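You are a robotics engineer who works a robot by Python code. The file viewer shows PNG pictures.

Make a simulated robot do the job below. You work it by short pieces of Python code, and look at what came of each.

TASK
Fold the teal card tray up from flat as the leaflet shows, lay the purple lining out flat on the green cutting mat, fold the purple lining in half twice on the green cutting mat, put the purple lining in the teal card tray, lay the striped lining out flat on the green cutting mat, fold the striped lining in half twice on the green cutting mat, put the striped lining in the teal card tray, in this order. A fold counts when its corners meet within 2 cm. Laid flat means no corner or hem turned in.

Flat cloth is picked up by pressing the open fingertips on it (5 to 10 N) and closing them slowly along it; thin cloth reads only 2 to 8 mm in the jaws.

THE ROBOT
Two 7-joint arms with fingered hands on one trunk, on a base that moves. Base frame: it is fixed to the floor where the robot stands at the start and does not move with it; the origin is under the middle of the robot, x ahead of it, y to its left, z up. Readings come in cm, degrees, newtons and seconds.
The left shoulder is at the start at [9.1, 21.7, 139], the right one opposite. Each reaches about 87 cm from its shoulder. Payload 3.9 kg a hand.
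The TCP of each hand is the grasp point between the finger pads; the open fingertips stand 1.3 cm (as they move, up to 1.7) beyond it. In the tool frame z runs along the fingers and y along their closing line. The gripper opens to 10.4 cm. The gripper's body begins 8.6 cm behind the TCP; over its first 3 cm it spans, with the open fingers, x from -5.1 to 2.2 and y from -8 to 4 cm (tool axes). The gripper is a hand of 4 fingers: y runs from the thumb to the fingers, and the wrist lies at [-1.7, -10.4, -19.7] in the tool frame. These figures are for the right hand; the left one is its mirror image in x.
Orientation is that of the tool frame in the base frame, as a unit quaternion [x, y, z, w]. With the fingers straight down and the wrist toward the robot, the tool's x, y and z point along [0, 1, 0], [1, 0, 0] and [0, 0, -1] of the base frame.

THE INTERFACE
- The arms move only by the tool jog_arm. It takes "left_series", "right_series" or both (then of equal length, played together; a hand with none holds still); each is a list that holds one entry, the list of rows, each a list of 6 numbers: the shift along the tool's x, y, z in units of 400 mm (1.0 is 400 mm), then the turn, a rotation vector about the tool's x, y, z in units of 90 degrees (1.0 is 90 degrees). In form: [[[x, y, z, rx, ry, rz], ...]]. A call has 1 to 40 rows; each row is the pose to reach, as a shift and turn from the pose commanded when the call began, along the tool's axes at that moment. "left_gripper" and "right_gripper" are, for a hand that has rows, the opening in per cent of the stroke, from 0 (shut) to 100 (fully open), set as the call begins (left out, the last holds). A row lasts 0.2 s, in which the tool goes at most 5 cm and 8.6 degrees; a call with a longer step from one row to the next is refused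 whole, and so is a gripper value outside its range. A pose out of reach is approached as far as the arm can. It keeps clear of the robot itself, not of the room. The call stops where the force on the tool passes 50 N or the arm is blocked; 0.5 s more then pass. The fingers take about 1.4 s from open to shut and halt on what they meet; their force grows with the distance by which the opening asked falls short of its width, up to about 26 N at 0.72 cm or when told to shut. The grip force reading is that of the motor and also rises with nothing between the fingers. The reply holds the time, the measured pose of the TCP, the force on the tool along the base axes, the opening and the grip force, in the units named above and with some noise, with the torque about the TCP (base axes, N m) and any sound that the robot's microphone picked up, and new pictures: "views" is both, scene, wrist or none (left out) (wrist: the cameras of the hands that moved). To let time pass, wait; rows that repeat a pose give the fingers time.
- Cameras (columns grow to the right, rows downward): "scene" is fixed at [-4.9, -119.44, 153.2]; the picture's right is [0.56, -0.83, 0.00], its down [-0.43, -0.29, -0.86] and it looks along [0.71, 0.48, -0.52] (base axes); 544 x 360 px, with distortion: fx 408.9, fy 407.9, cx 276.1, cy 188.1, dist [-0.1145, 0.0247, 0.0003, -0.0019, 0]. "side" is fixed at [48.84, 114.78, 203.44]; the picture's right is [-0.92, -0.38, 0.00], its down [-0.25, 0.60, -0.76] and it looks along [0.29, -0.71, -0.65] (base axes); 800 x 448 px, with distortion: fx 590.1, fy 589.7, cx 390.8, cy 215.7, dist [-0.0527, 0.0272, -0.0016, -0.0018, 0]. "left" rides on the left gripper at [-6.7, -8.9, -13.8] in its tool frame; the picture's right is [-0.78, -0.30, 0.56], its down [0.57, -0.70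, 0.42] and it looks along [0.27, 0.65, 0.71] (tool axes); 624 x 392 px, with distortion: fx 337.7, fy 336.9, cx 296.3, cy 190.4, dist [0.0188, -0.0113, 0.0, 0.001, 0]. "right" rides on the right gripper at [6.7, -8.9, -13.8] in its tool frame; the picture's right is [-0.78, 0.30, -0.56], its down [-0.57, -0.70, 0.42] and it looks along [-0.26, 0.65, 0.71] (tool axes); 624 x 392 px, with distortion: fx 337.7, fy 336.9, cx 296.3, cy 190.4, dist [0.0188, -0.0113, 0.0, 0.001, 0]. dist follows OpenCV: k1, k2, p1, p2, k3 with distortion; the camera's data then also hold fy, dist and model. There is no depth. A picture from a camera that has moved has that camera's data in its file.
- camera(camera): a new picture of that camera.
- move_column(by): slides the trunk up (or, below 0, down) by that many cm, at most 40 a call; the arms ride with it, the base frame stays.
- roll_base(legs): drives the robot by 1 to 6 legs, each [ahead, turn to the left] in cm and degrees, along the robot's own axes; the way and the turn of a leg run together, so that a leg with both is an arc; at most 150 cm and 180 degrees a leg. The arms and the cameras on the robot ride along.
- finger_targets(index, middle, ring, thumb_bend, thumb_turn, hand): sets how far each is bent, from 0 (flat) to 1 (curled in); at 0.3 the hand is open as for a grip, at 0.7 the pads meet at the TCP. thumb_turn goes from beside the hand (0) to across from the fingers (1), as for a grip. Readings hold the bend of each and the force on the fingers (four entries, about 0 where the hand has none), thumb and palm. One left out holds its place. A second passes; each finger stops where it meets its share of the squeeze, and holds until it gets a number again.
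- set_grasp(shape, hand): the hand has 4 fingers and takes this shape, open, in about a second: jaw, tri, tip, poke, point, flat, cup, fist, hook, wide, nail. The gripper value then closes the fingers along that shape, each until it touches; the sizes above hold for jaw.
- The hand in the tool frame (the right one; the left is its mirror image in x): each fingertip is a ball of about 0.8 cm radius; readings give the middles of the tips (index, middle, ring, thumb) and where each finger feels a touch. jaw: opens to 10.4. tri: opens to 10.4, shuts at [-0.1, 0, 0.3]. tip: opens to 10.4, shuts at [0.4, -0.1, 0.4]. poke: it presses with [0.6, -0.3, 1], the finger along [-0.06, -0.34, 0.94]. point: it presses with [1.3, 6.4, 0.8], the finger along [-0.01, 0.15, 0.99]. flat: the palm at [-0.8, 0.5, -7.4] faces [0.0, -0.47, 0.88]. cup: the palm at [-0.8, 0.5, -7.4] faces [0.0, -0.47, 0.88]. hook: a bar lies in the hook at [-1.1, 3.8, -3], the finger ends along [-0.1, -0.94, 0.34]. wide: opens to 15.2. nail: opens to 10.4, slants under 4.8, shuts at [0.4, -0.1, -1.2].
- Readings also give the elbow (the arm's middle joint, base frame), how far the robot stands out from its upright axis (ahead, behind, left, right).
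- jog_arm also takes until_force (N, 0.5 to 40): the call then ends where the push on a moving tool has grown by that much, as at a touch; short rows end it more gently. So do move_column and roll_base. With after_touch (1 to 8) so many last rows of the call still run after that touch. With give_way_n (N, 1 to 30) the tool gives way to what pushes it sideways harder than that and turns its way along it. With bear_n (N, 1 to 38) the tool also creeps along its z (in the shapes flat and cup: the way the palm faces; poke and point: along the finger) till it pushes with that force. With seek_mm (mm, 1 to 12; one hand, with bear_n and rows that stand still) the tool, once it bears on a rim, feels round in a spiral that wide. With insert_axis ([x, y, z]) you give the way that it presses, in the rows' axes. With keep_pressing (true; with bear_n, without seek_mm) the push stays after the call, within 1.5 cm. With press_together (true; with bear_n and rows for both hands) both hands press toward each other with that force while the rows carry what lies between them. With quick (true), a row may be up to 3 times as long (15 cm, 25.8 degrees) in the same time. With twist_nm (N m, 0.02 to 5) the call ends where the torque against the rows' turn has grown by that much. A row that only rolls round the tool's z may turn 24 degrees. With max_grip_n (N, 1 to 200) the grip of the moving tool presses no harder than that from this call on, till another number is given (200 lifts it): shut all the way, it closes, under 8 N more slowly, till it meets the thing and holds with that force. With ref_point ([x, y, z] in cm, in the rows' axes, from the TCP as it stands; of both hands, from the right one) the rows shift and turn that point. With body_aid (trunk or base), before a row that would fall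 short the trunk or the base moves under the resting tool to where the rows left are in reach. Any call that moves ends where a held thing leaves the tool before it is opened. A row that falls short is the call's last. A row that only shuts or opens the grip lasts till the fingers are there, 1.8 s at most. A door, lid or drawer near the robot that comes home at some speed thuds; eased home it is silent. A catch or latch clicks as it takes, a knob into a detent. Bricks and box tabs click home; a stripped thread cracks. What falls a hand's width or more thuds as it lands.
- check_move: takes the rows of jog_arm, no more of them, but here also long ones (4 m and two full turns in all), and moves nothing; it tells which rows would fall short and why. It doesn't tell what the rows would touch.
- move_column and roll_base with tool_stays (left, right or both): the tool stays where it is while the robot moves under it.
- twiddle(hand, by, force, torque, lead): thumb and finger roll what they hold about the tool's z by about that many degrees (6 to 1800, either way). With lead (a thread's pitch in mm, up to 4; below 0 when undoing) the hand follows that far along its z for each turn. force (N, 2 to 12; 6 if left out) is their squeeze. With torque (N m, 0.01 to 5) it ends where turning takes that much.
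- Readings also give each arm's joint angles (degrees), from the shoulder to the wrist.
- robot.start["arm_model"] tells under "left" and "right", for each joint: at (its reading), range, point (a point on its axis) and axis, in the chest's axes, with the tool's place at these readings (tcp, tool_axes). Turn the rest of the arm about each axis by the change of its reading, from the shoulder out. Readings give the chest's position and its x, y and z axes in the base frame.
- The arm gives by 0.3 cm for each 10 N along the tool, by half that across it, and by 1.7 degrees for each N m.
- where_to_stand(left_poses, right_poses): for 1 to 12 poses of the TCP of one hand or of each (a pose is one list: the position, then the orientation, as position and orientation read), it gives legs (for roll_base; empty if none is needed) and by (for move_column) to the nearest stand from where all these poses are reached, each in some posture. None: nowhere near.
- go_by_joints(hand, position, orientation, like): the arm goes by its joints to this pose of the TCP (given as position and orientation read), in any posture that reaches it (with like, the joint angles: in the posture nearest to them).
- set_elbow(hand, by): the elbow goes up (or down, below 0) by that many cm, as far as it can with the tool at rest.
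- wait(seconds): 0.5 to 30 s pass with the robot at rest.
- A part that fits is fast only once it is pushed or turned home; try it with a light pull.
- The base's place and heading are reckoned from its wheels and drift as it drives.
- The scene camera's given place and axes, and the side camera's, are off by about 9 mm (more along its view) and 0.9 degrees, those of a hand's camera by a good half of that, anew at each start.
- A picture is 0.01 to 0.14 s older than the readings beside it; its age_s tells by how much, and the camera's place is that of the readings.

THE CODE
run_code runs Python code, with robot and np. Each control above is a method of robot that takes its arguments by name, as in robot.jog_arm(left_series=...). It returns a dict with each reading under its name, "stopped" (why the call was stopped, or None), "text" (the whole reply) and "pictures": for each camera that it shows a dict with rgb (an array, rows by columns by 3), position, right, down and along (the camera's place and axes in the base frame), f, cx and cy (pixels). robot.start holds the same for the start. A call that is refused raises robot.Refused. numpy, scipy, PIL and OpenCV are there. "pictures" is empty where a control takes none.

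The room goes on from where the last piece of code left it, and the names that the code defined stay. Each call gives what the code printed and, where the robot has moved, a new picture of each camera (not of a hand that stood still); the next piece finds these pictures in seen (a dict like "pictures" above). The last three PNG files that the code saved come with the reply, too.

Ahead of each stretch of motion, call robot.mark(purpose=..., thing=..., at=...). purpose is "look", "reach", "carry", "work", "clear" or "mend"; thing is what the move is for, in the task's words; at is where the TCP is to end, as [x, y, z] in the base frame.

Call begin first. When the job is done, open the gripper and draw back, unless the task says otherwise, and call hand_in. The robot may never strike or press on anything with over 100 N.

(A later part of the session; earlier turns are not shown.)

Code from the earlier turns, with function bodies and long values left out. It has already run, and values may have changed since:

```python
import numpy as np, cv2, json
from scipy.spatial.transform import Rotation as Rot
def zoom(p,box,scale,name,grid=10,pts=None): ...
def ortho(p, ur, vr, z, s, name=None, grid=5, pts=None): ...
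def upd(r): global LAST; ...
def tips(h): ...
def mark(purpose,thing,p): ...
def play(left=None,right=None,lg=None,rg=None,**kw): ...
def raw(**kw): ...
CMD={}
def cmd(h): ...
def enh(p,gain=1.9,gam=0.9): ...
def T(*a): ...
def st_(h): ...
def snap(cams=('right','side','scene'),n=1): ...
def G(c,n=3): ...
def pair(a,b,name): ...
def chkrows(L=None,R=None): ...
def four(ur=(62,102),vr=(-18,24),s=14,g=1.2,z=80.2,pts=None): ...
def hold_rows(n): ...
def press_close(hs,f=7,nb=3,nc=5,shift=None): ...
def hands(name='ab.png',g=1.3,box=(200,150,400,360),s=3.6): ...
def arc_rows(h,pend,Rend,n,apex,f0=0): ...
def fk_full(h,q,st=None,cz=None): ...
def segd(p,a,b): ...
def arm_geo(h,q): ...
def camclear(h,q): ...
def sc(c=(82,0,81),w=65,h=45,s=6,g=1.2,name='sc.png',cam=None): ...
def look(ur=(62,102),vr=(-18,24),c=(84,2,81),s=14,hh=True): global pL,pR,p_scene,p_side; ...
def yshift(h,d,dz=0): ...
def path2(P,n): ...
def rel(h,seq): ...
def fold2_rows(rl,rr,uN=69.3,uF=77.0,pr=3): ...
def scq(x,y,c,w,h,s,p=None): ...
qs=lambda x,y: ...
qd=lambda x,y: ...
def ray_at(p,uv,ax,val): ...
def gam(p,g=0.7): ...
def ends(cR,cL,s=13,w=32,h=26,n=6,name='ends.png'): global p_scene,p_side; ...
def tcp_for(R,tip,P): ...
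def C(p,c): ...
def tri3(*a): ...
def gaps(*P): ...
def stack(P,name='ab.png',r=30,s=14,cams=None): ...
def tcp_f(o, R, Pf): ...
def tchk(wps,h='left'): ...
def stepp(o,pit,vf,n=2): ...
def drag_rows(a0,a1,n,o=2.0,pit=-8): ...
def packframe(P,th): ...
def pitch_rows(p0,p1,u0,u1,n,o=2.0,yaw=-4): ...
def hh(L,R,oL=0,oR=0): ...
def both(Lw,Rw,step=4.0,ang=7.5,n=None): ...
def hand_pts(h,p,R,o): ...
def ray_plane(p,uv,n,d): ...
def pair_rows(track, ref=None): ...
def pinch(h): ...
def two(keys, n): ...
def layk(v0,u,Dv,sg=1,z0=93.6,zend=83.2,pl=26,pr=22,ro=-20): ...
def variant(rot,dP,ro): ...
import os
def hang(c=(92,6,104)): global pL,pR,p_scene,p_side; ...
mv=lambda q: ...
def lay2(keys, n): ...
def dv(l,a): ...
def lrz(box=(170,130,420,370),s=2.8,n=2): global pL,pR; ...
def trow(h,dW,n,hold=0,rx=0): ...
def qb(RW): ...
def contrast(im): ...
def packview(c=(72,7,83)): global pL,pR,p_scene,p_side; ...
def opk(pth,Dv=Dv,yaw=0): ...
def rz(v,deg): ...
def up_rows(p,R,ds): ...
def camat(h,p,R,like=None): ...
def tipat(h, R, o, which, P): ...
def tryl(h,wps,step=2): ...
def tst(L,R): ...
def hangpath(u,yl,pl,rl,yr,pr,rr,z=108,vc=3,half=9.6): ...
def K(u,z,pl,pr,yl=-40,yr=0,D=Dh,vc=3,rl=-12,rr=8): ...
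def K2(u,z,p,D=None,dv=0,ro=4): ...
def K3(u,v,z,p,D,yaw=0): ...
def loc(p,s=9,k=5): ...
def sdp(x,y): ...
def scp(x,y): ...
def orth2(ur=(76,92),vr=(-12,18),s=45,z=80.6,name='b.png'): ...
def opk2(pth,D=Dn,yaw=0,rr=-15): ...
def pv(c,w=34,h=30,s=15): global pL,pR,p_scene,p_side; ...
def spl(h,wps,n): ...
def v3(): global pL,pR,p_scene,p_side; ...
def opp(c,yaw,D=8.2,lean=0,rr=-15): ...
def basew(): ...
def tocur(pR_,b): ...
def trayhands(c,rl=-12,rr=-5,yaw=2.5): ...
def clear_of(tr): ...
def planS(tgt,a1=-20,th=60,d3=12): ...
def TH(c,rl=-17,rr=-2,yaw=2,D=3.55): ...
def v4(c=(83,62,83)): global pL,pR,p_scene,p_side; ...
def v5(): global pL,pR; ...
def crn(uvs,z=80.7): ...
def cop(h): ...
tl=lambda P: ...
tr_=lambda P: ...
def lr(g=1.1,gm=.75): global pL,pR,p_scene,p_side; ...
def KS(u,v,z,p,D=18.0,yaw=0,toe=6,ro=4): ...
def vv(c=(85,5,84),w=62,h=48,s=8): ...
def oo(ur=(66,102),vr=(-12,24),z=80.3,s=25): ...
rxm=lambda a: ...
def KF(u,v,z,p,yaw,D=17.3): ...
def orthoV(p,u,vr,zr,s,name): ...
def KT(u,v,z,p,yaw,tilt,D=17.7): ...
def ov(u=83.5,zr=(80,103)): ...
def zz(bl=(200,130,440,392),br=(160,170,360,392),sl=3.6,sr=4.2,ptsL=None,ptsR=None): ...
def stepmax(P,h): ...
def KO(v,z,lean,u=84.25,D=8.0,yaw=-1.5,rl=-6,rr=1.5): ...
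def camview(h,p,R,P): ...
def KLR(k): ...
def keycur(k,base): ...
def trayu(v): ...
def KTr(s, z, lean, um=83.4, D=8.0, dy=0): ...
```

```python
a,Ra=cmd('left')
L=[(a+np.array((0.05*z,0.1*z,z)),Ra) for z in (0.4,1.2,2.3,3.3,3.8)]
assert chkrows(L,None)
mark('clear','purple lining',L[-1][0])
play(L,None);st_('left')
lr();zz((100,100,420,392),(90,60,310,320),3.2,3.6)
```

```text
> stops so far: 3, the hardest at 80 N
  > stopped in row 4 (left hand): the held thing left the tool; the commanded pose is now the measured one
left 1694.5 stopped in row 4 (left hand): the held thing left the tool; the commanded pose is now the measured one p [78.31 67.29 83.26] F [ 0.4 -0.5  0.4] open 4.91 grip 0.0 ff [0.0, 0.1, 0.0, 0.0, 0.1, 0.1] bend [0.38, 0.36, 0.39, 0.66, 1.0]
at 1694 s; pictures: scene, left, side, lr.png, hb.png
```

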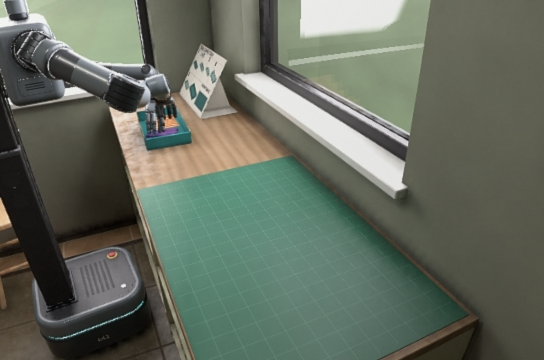

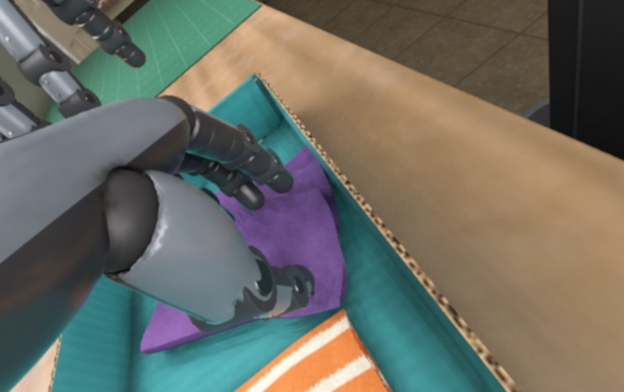

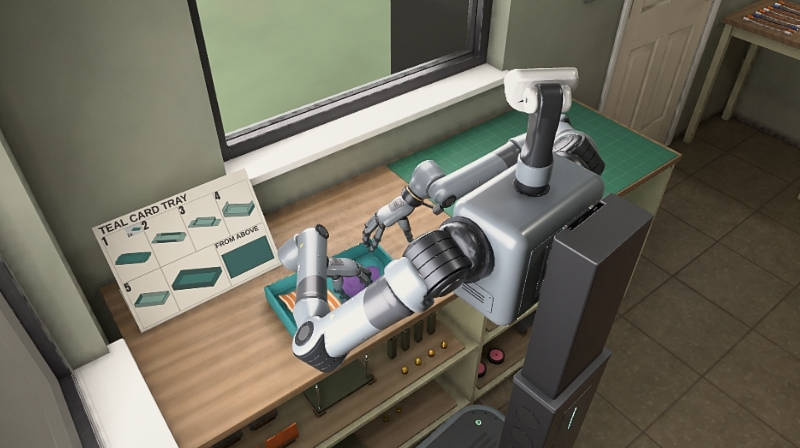

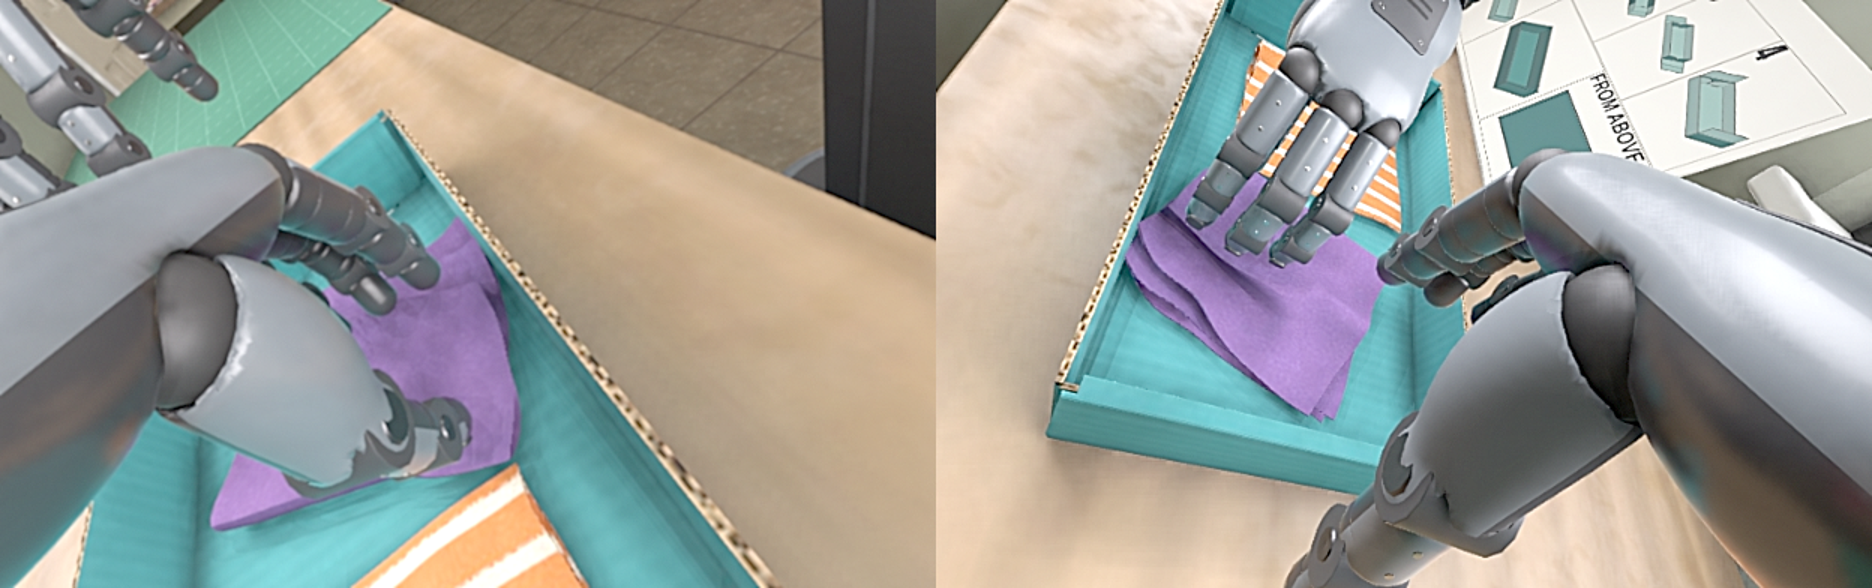

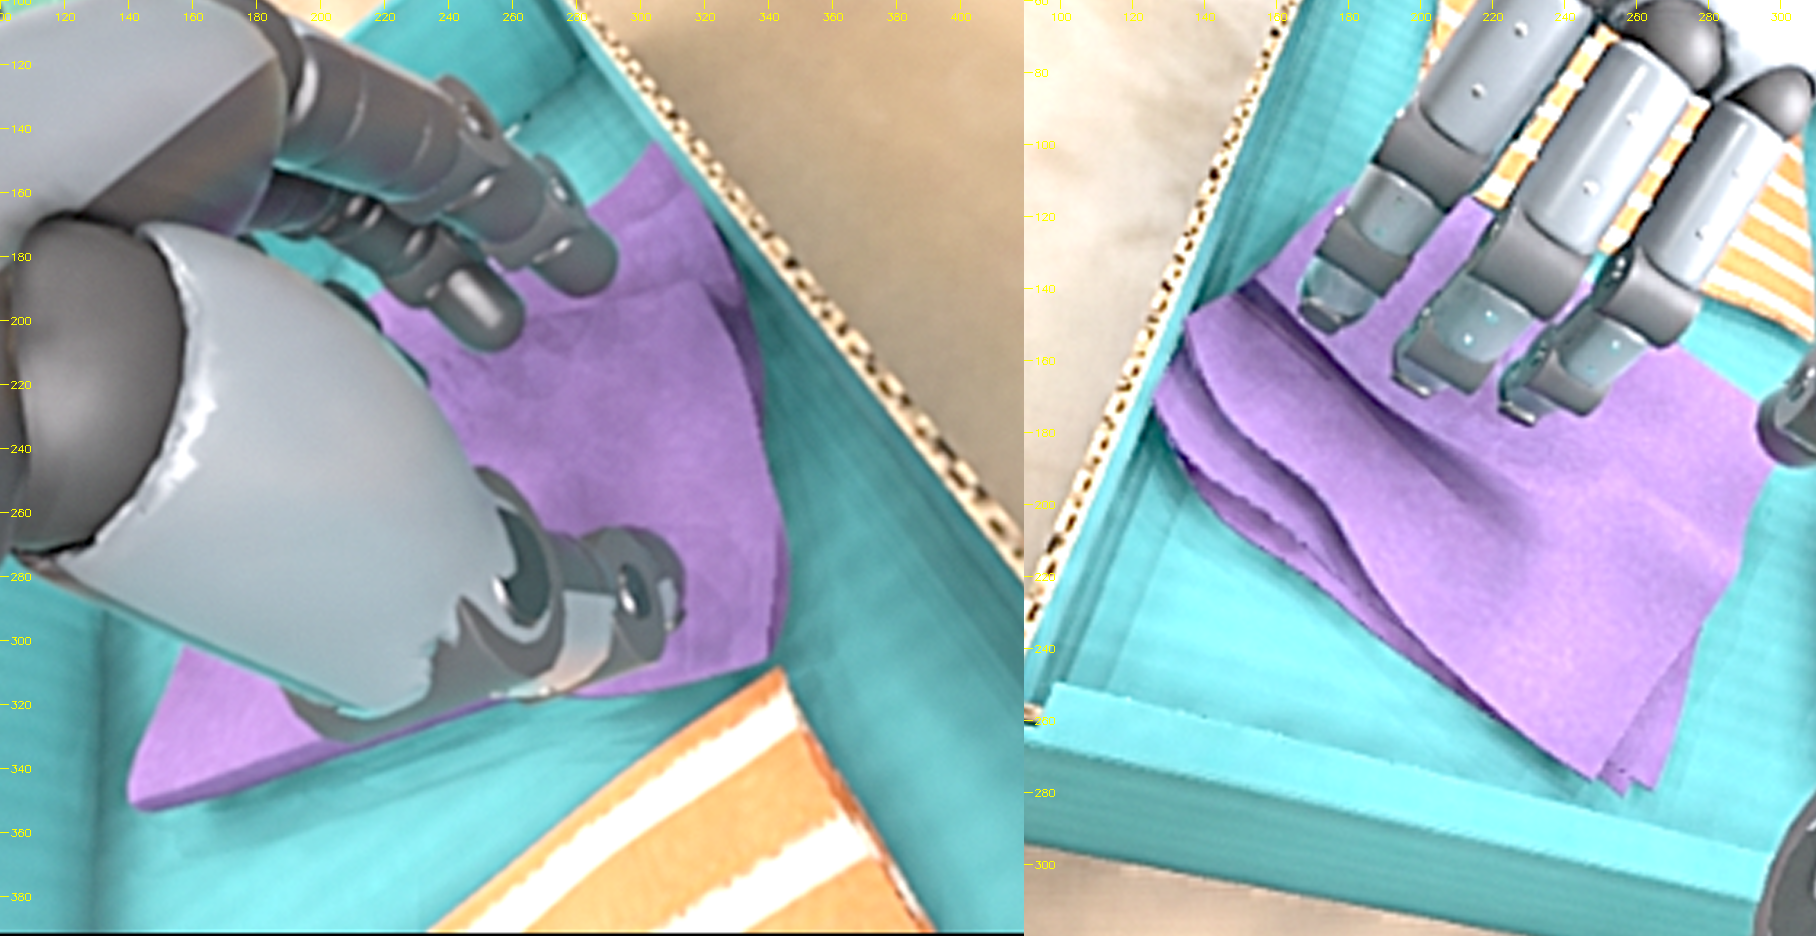

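```python
CMD['left']=None
pR,pL=snap(('right','left'),10)
zoom(gam(enh(pR,1.5),.6),(115,120,200,215),10,'a_.png',10);zoom(gam(enh(pL,1.5),.6),(280,135,350,235),9.5,'b_.png',10);pair('a_.png','b_.png','z.png');os.remove('a_.png');os.remove('b_.png')
zoom(gam(enh(pR,1.5),.6),(225,235,290,295),14,'z2.png',10)
print('top nose',T((pL,(312,160)),(pR,(135,148))),'lower',T((pL,(305,145)),(pR,(126,170))),'pleat',T((pL,(319,189)),(pR,(154,136))))
for nm,uv,z in [('top',(248,276),81.0),('third',(251,276.5),80.75),('2nd',(265,279.5),80.5),('bottom',(257,281),80.35)]: print(nm,ray_at(pR,uv,2,z))
```

```text
top nose (array([73.9, 61.4, 82.1]), array([[ 0.9, -0.7],
       [ 1.1,  0.4]])) lower (array([73.7, 59.5, 82. ]), array([[-0.4,  0.3],
       [-0.5, -0.2]])) pleat (array([74.9, 63.5, 81.7]), array([[-0.5,  0.4],
       [-0.5, -0.2]]))
top [84.1 53.9 81. ]
third [84.5 54.  80.8]
2nd [85.9 54.1 80.5]
bottom [85.3 53.9 80.4]
at 1694 s; pictures: z.png, z2.png
```

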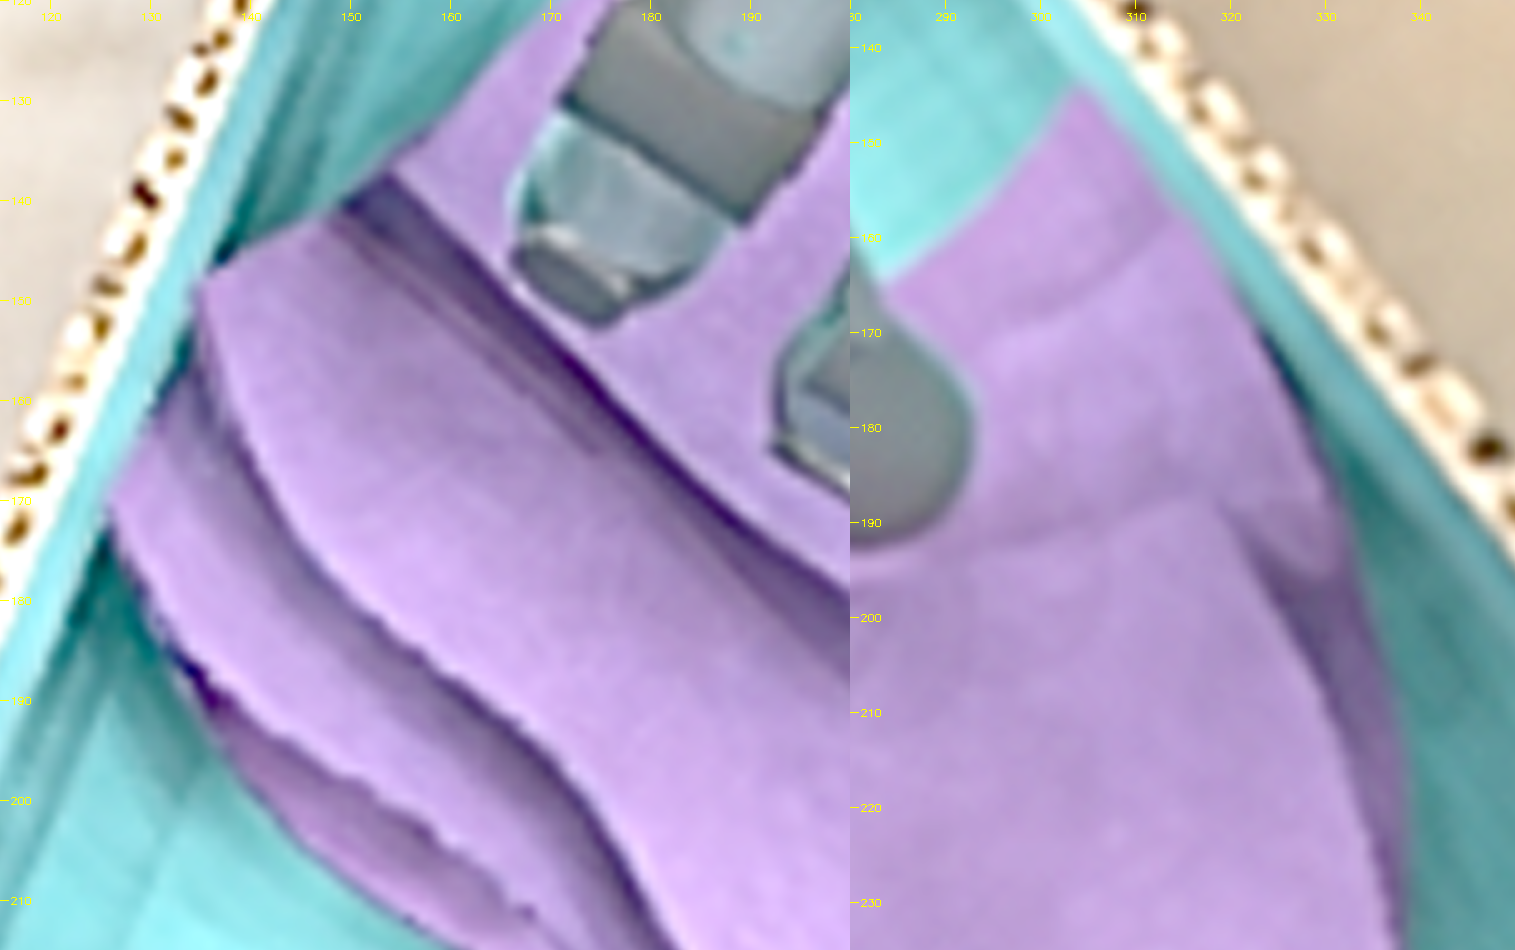

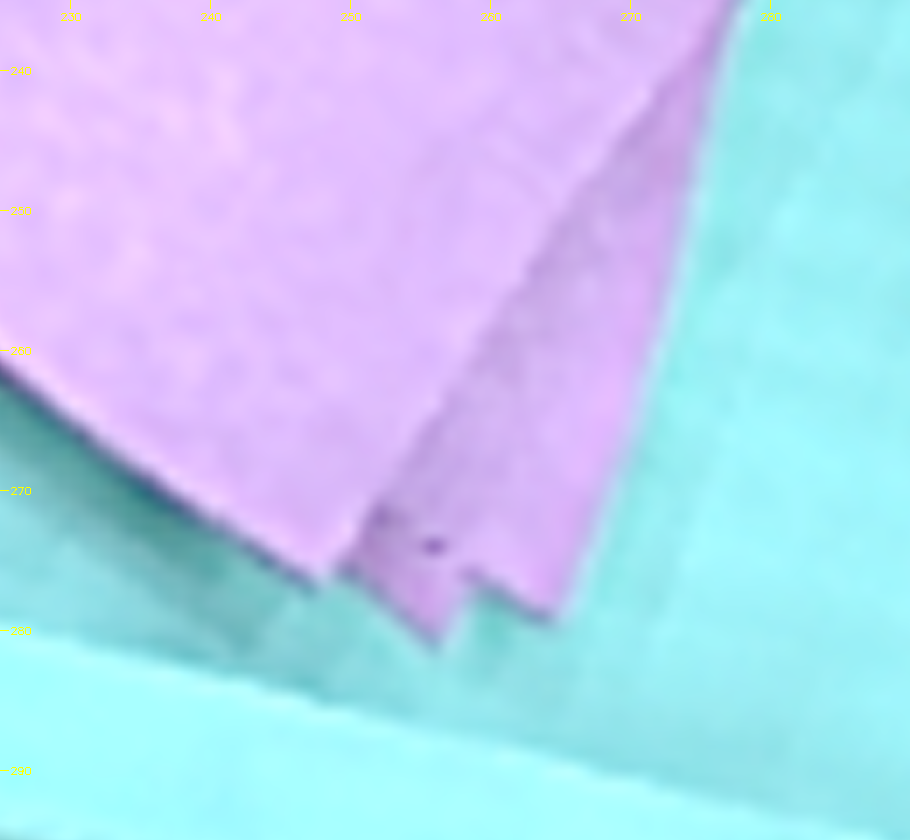

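```python
print('lip',[ray_at(pR,uv,2,82.0).tolist() for uv in [(154,136),(167,149),(180,163),(200,180),(222,197)]])
print('edge',[ray_at(pR,uv,2,81.6).tolist() for uv in [(137,158),(146,176),(160,187),(172,198),(182,214),(195,233),(220,257)]])
print('lower edge',[ray_at(pR,uv,2,80.7).tolist() for uv in [(134,187),(145,203),(165,216),(190,236)]])
print('lipL',[ray_at(pL,uv,2,82.0).tolist() for uv in [(319,189),(300,191),(280,195),(262,200)]])
ortho(gam(enh(pR,1.5),.6),(72,92),(51,71),81.4,48,'a_.png',1);ortho(gam(enh(pL,1.5),.6),(72,92),(51,71),81.4,48,'b_.png',1);pair('a_.png','b_.png','o.png');os.remove('a_.png');os.remove('b_.png')
print(np.round(tips('left'),2))
```

```text
lip [[74.9, 63.2, 82.0], [76.0, 62.4, 82.0], [77.2, 61.5, 82.0], [79.0, 60.6, 82.0], [80.9, 59.6, 82.0]]
edge [[74.2, 61.0, 81.6], [75.1, 59.7, 81.6], [76.2, 59.1, 81.6], [77.2, 58.5, 81.6], [78.2, 57.4, 81.6], [79.3, 56.1, 81.6], [81.4, 54.7, 81.6]]
lower edge [[74.6, 59.1, 80.7], [75.6, 58.0, 80.7], [77.2, 57.4, 80.7], [79.3, 56.3, 80.7]]
lipL [[74.9, 63.8, 82.0], [75.9, 62.9, 82.0], [77.1, 62.0, 82.0], [78.3, 61.2, 82.0]]
[[76.39 62.64 83.52]
 [78.4  61.92 83.25]
 [80.82 61.97 83.41]
 [78.59 68.64 82.79]]
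at 1694 s; pictures: o.png
```

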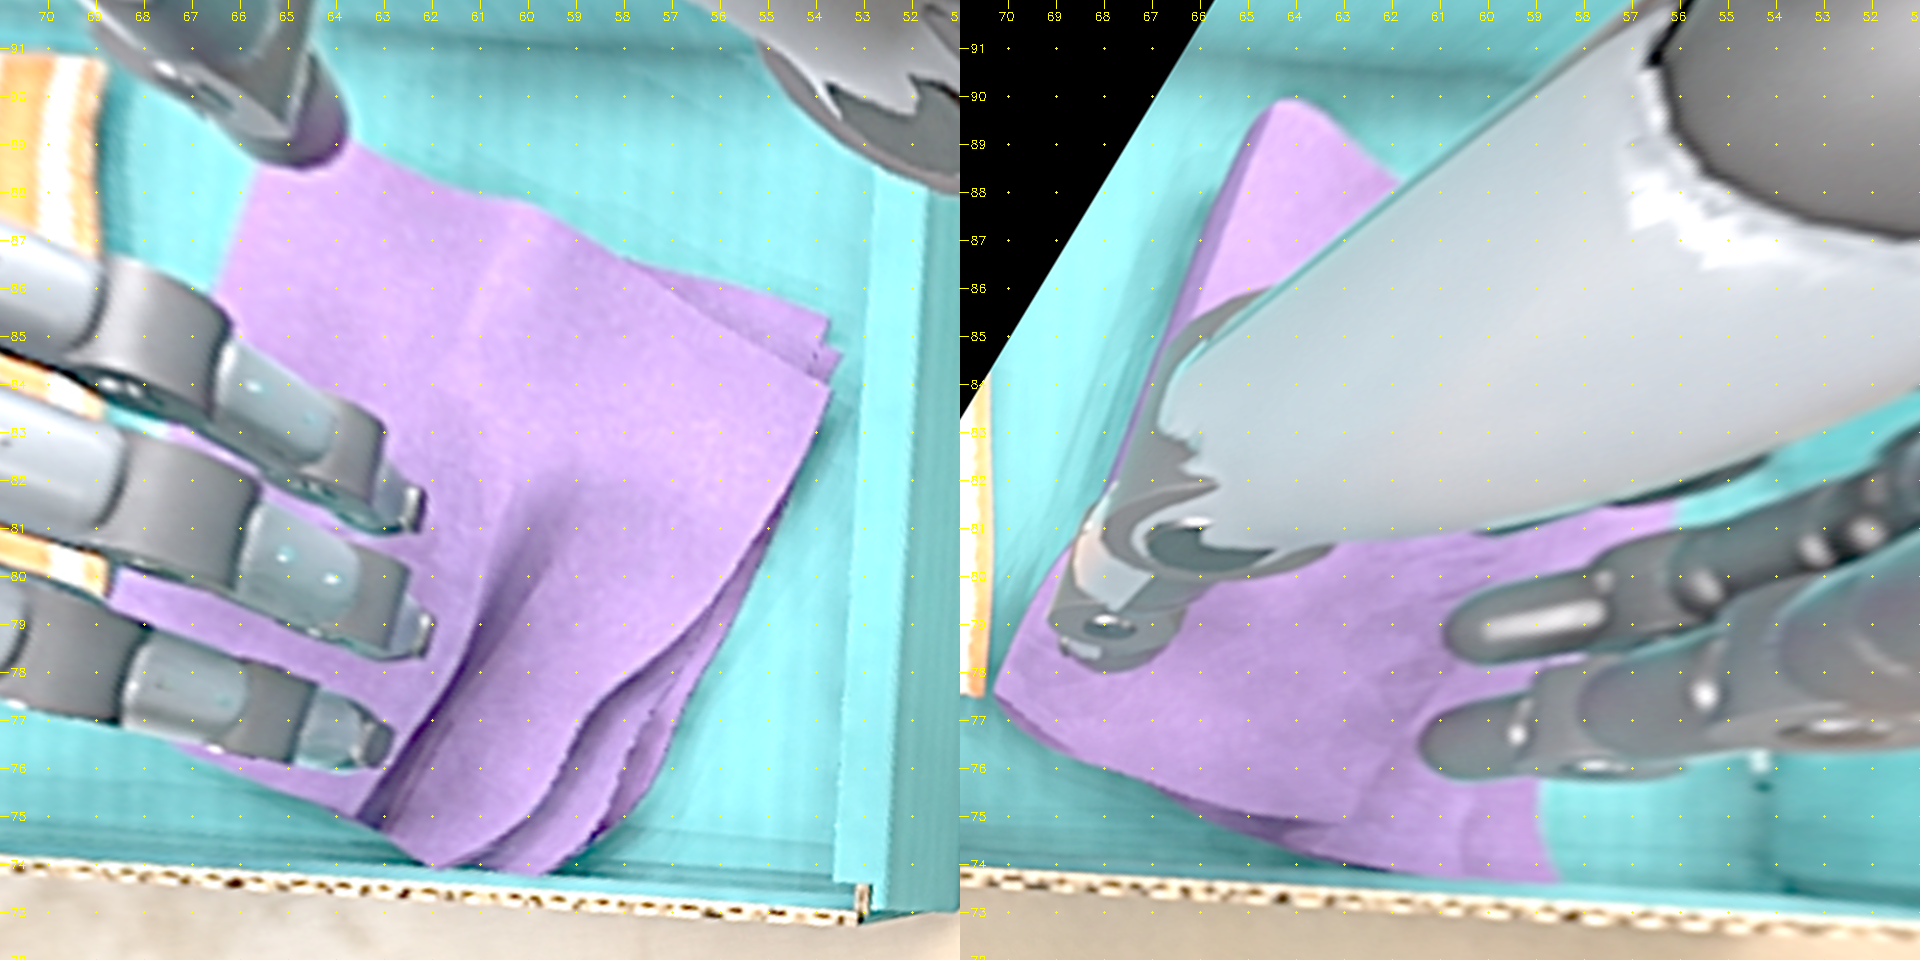

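```python
mark('mend','purple lining',(78.3,65.4,81.9))
r=upd(robot.finger_targets(index=0.38,middle=0.31,ring=0.03,hand='left'));CMD['left']=None
print(np.round(tips('left'),2))
a,Ra=cmd('left');Rn=Ra*Rot.from_euler('x',2.6,degrees=True)*Rot.from_euler('y',3,degrees=True)
L=spl('left',[(np.array((78.3,65.9,83.5)),Rn),(np.array((78.3,65.4,83.0)),Rn),(np.array((78.3,65.35,82.35)),Rn)],6)
assert chkrows(L,None)
play(L,None);st_('left');print(np.round(tips('left'),2))
lr();zz((100,100,420,392),(90,60,310,320),3.2,3.6)
```

```text
[[76.38 62.66 83.53]
 [78.35 61.29 83.4 ]
 [80.71 58.34 85.31]
 [78.66 68.71 82.87]]
  > stops so far: 3, the hardest at 80 N
left 1697.2 None p [78.22 65.46 82.26] F [-0.4 -1.4  0.3] open 4.92 grip 0.1 ff [0.1, 0.1, 0.0, 0.1, 0.0, 0.0] bend [0.38, 0.31, 0.03, 0.66, 1.0]
[[76.29 60.8  82.22]
 [78.26 59.44 82.16]
 [80.39 55.61 84.61]
 [78.6  66.87 81.94]]
at 1697 s; pictures: scene, left, side, lr.png, hb.png
```

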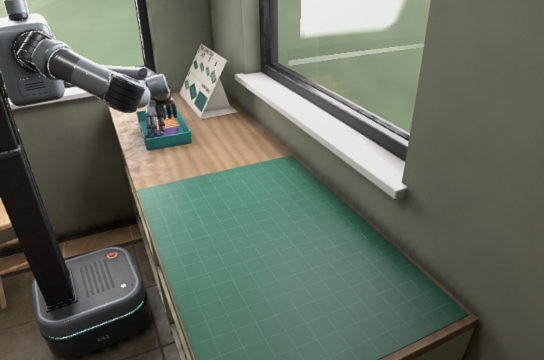

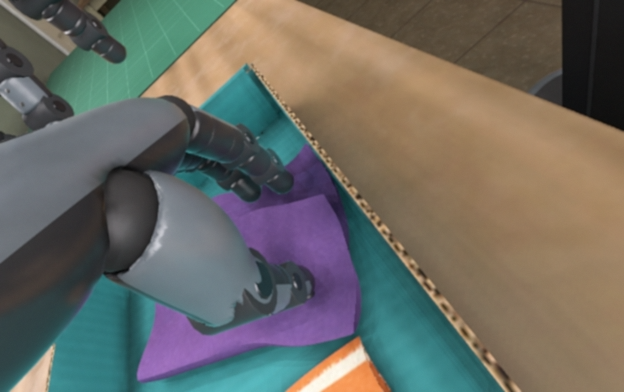

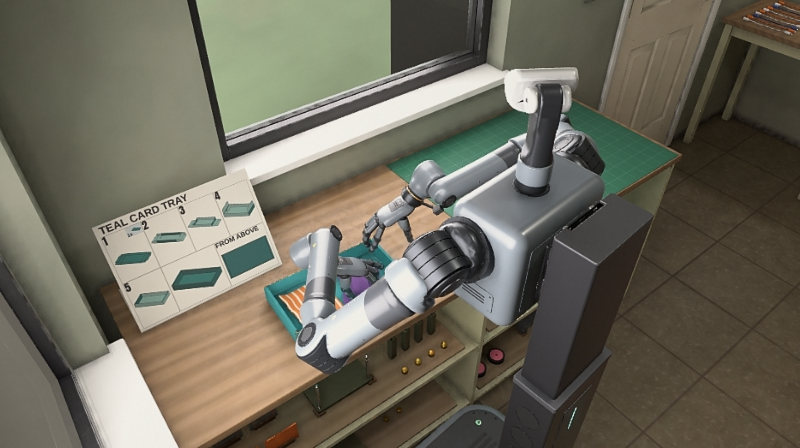

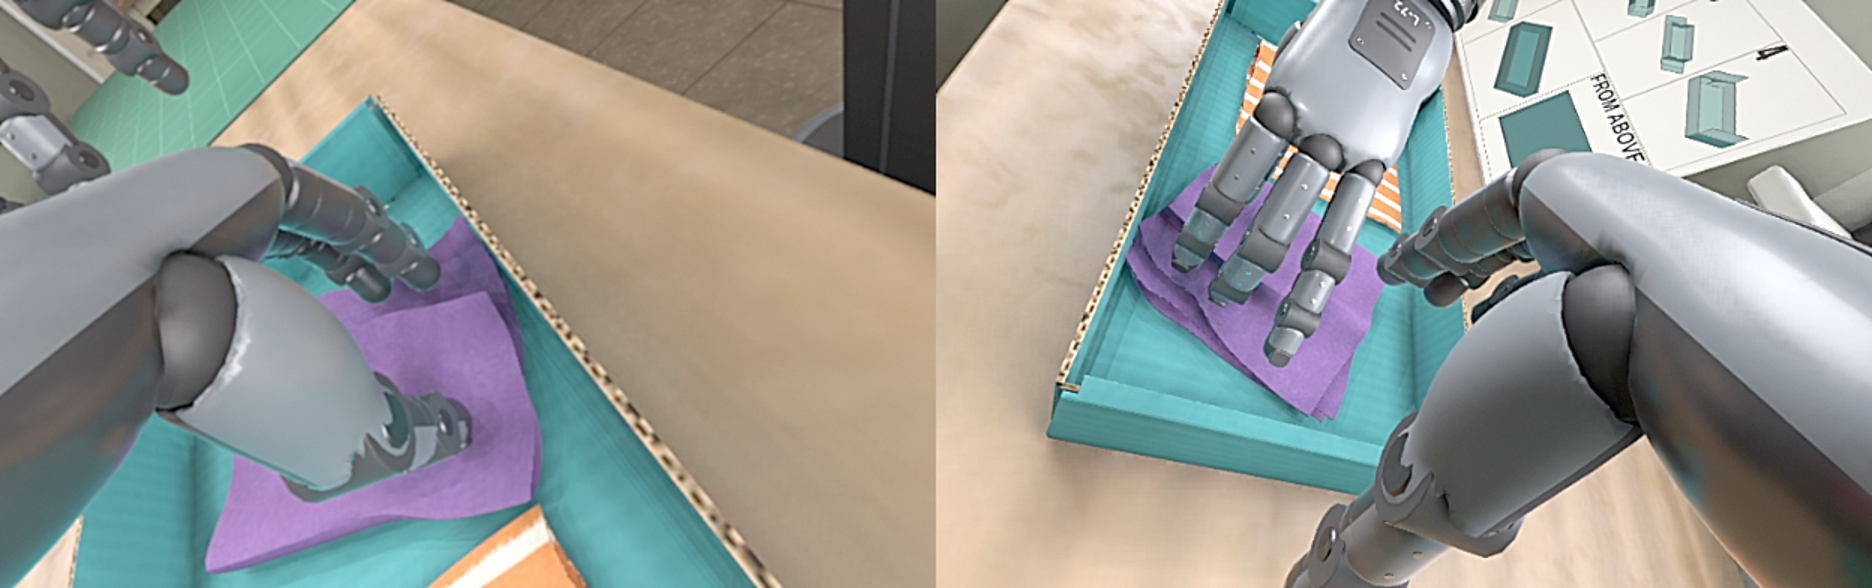

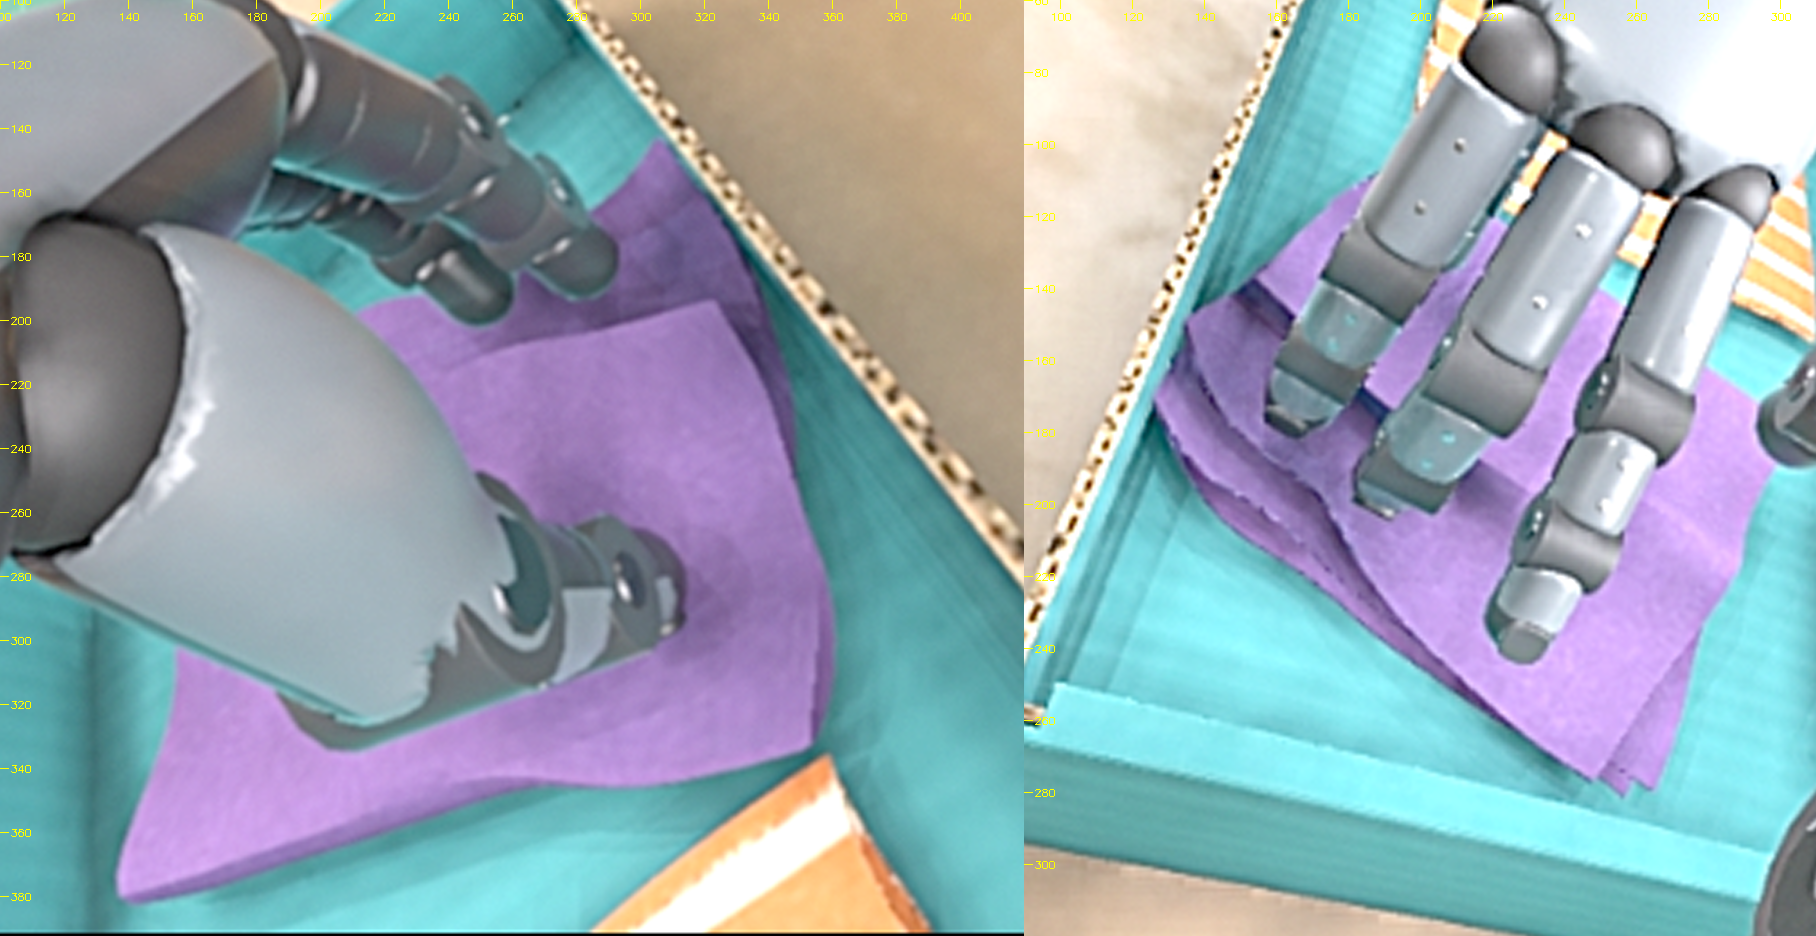

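```python
raw(left_series=trow('left',(0,0,-0.35),2,2,rx=2.0),bear_n=4.5);CMD['left']=None
st_('left');print(cop('left'));print(np.round(tips('left'),2))
```

```text
> stops so far: 3, the hardest at 80 N
left 1698.2 None p [78.35 65.32 81.68] F [-0.4  1.4  5.3] open 4.93 grip 0.0 ff [0.0, 0.1, 0.0, 0.1, 0.0, 0.0] bend [0.38, 0.31, 0.03, 0.66, 1.0]
(array([-0.4,  1.4,  5.3]), array([0.6, 1.6]))
[[76.42 60.68 81.48]
 [78.39 59.31 81.38]
 [80.5  55.4  83.71]
 [78.73 66.75 81.41]]
at 1698 s; pictures: scene, left, side
```

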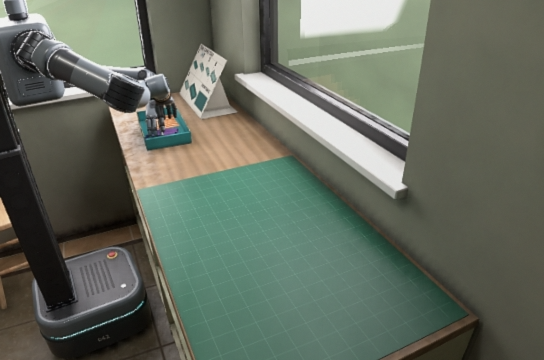

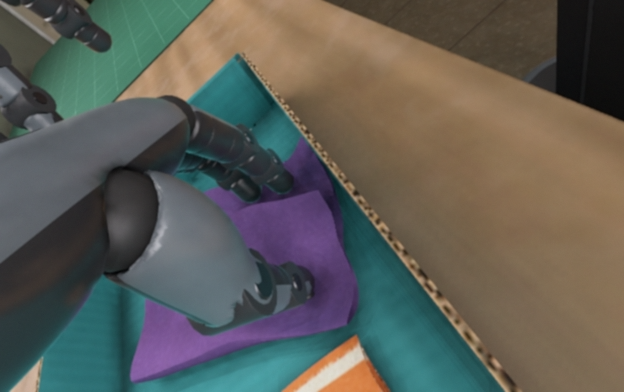

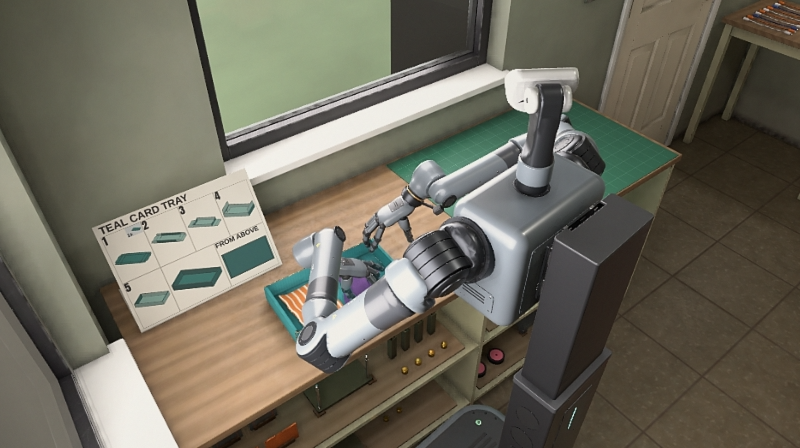

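```python
r=upd(robot.finger_targets(index=0.28,middle=0.23,hand='left'));CMD['left']=None
st_('left');print(cop('left'));print(np.round(tips('left'),2))
lr();zz((100,100,420,392),(90,60,310,320),3.2,3.6)
```

```text
left 1699.4 None p [78.36 65.33 81.68] F [0.7 0.2 5.3] open 6.19 grip 0.0 ff [0.0, 0.1, 0.1, 0.0, 0.1, 0.0] bend [0.28, 0.23, 0.03, 0.65, 1.0]
(array([0.7, 0.2, 5.3]), array([0.4, 1.5]))
[[76.13 59.57 81.62]
 [78.21 58.24 81.59]
 [80.5  55.4  83.69]
 [78.74 66.76 81.41]]
at 1699 s; pictures: scene, left, side, lr.png, hb.png
```

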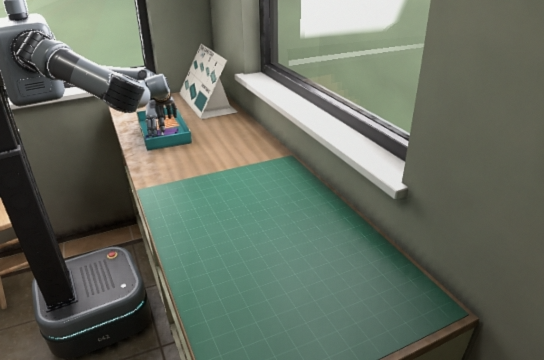

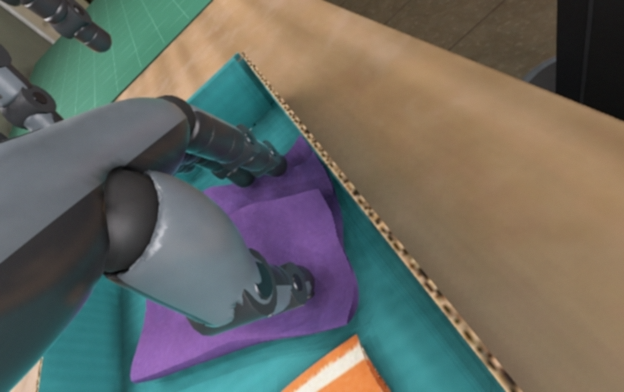

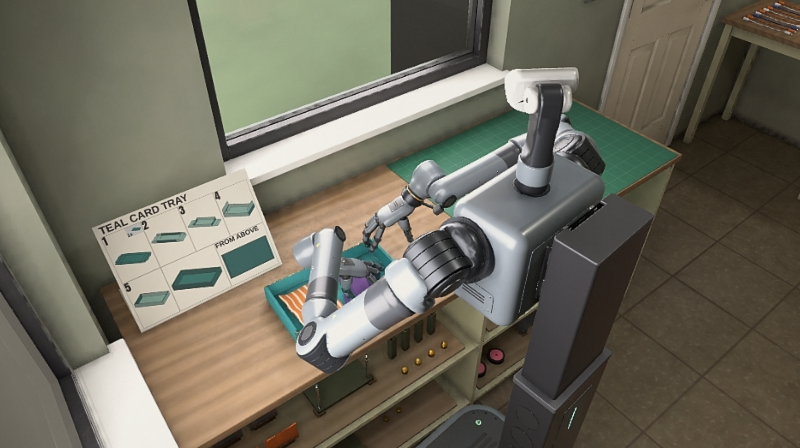

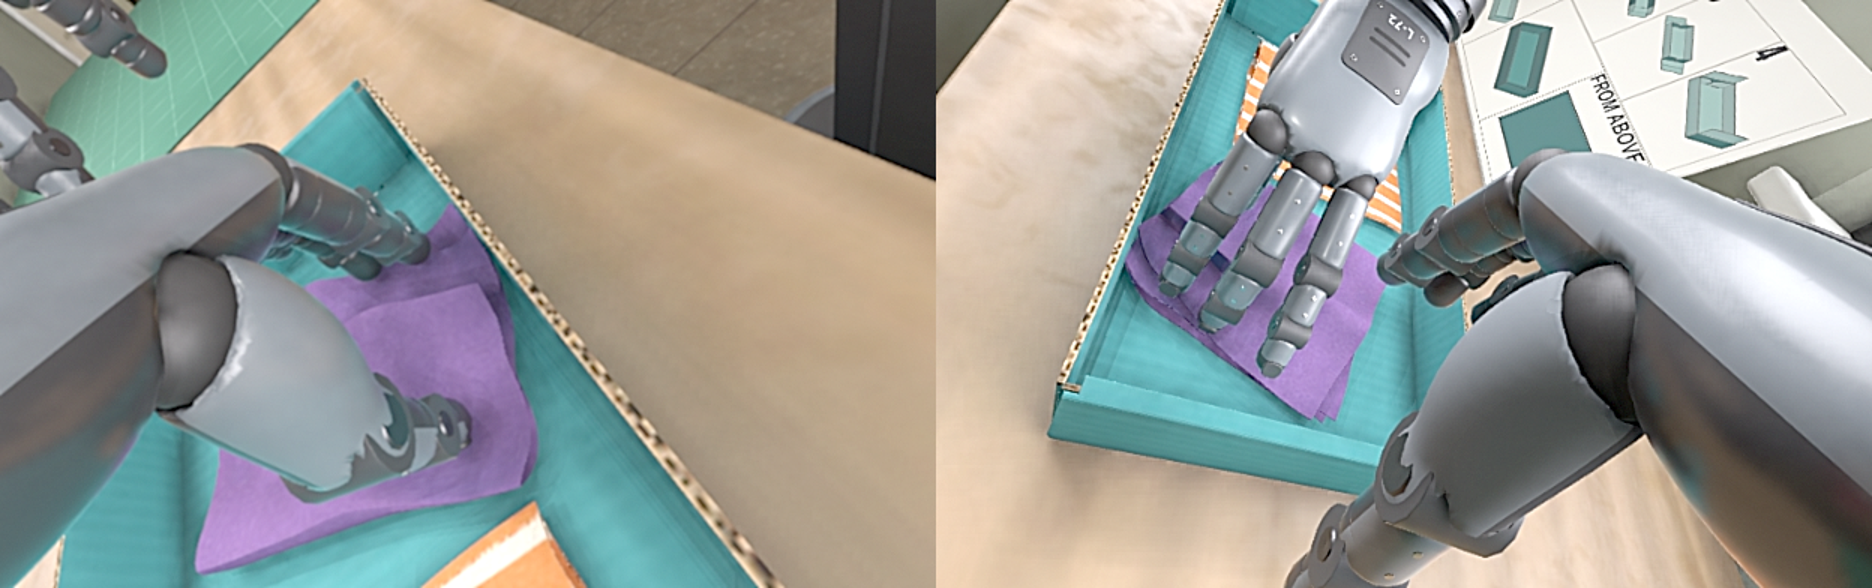

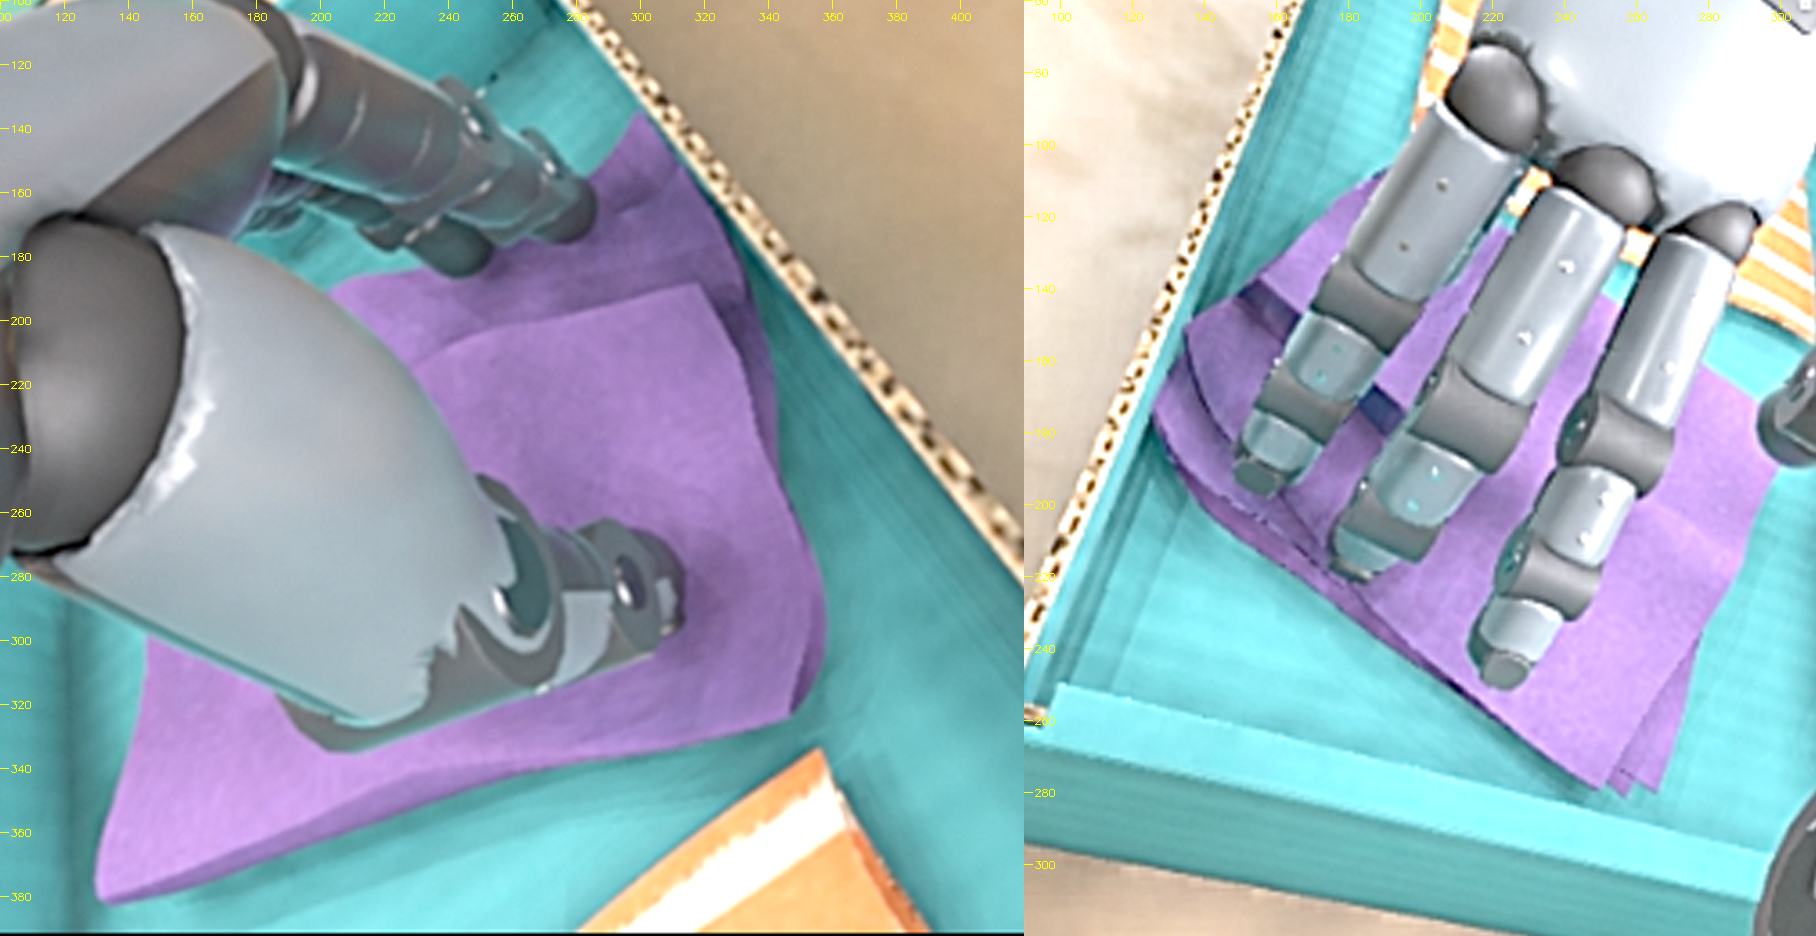

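```python
a,Ra=cmd('left')
L=[(a+np.array((0,0,z)),Ra) for z in (0.5,1.4,2.3,2.6)]
mark('mend','purple lining',(78.5,62.9,83.3))
r=play(L,None)
if r['stopped']: CMD['left']=None
st_('left')
lr();zz((100,100,420,392),(90,60,310,320),3.2,3.6)
```

```text
> stops so far: 3, the hardest at 80 N
  > stopped in row 3 (left hand): the held thing left the tool; the commanded pose is now the measured one
left 1700.4 stopped in row 3 (left hand): the held thing left the tool; the commanded pose is now the measured one p [78.34 65.37 82.57] F [ 0.2  0.  -0.8] open 5.96 grip 0.0 ff [0.0, 0.0, 0.1, 0.0, 0.0, 0.0] bend [0.3, 0.23, 0.03, 0.66, 1.0]
at 1700 s; pictures: scene, left, side, lr.png, hb.png
```

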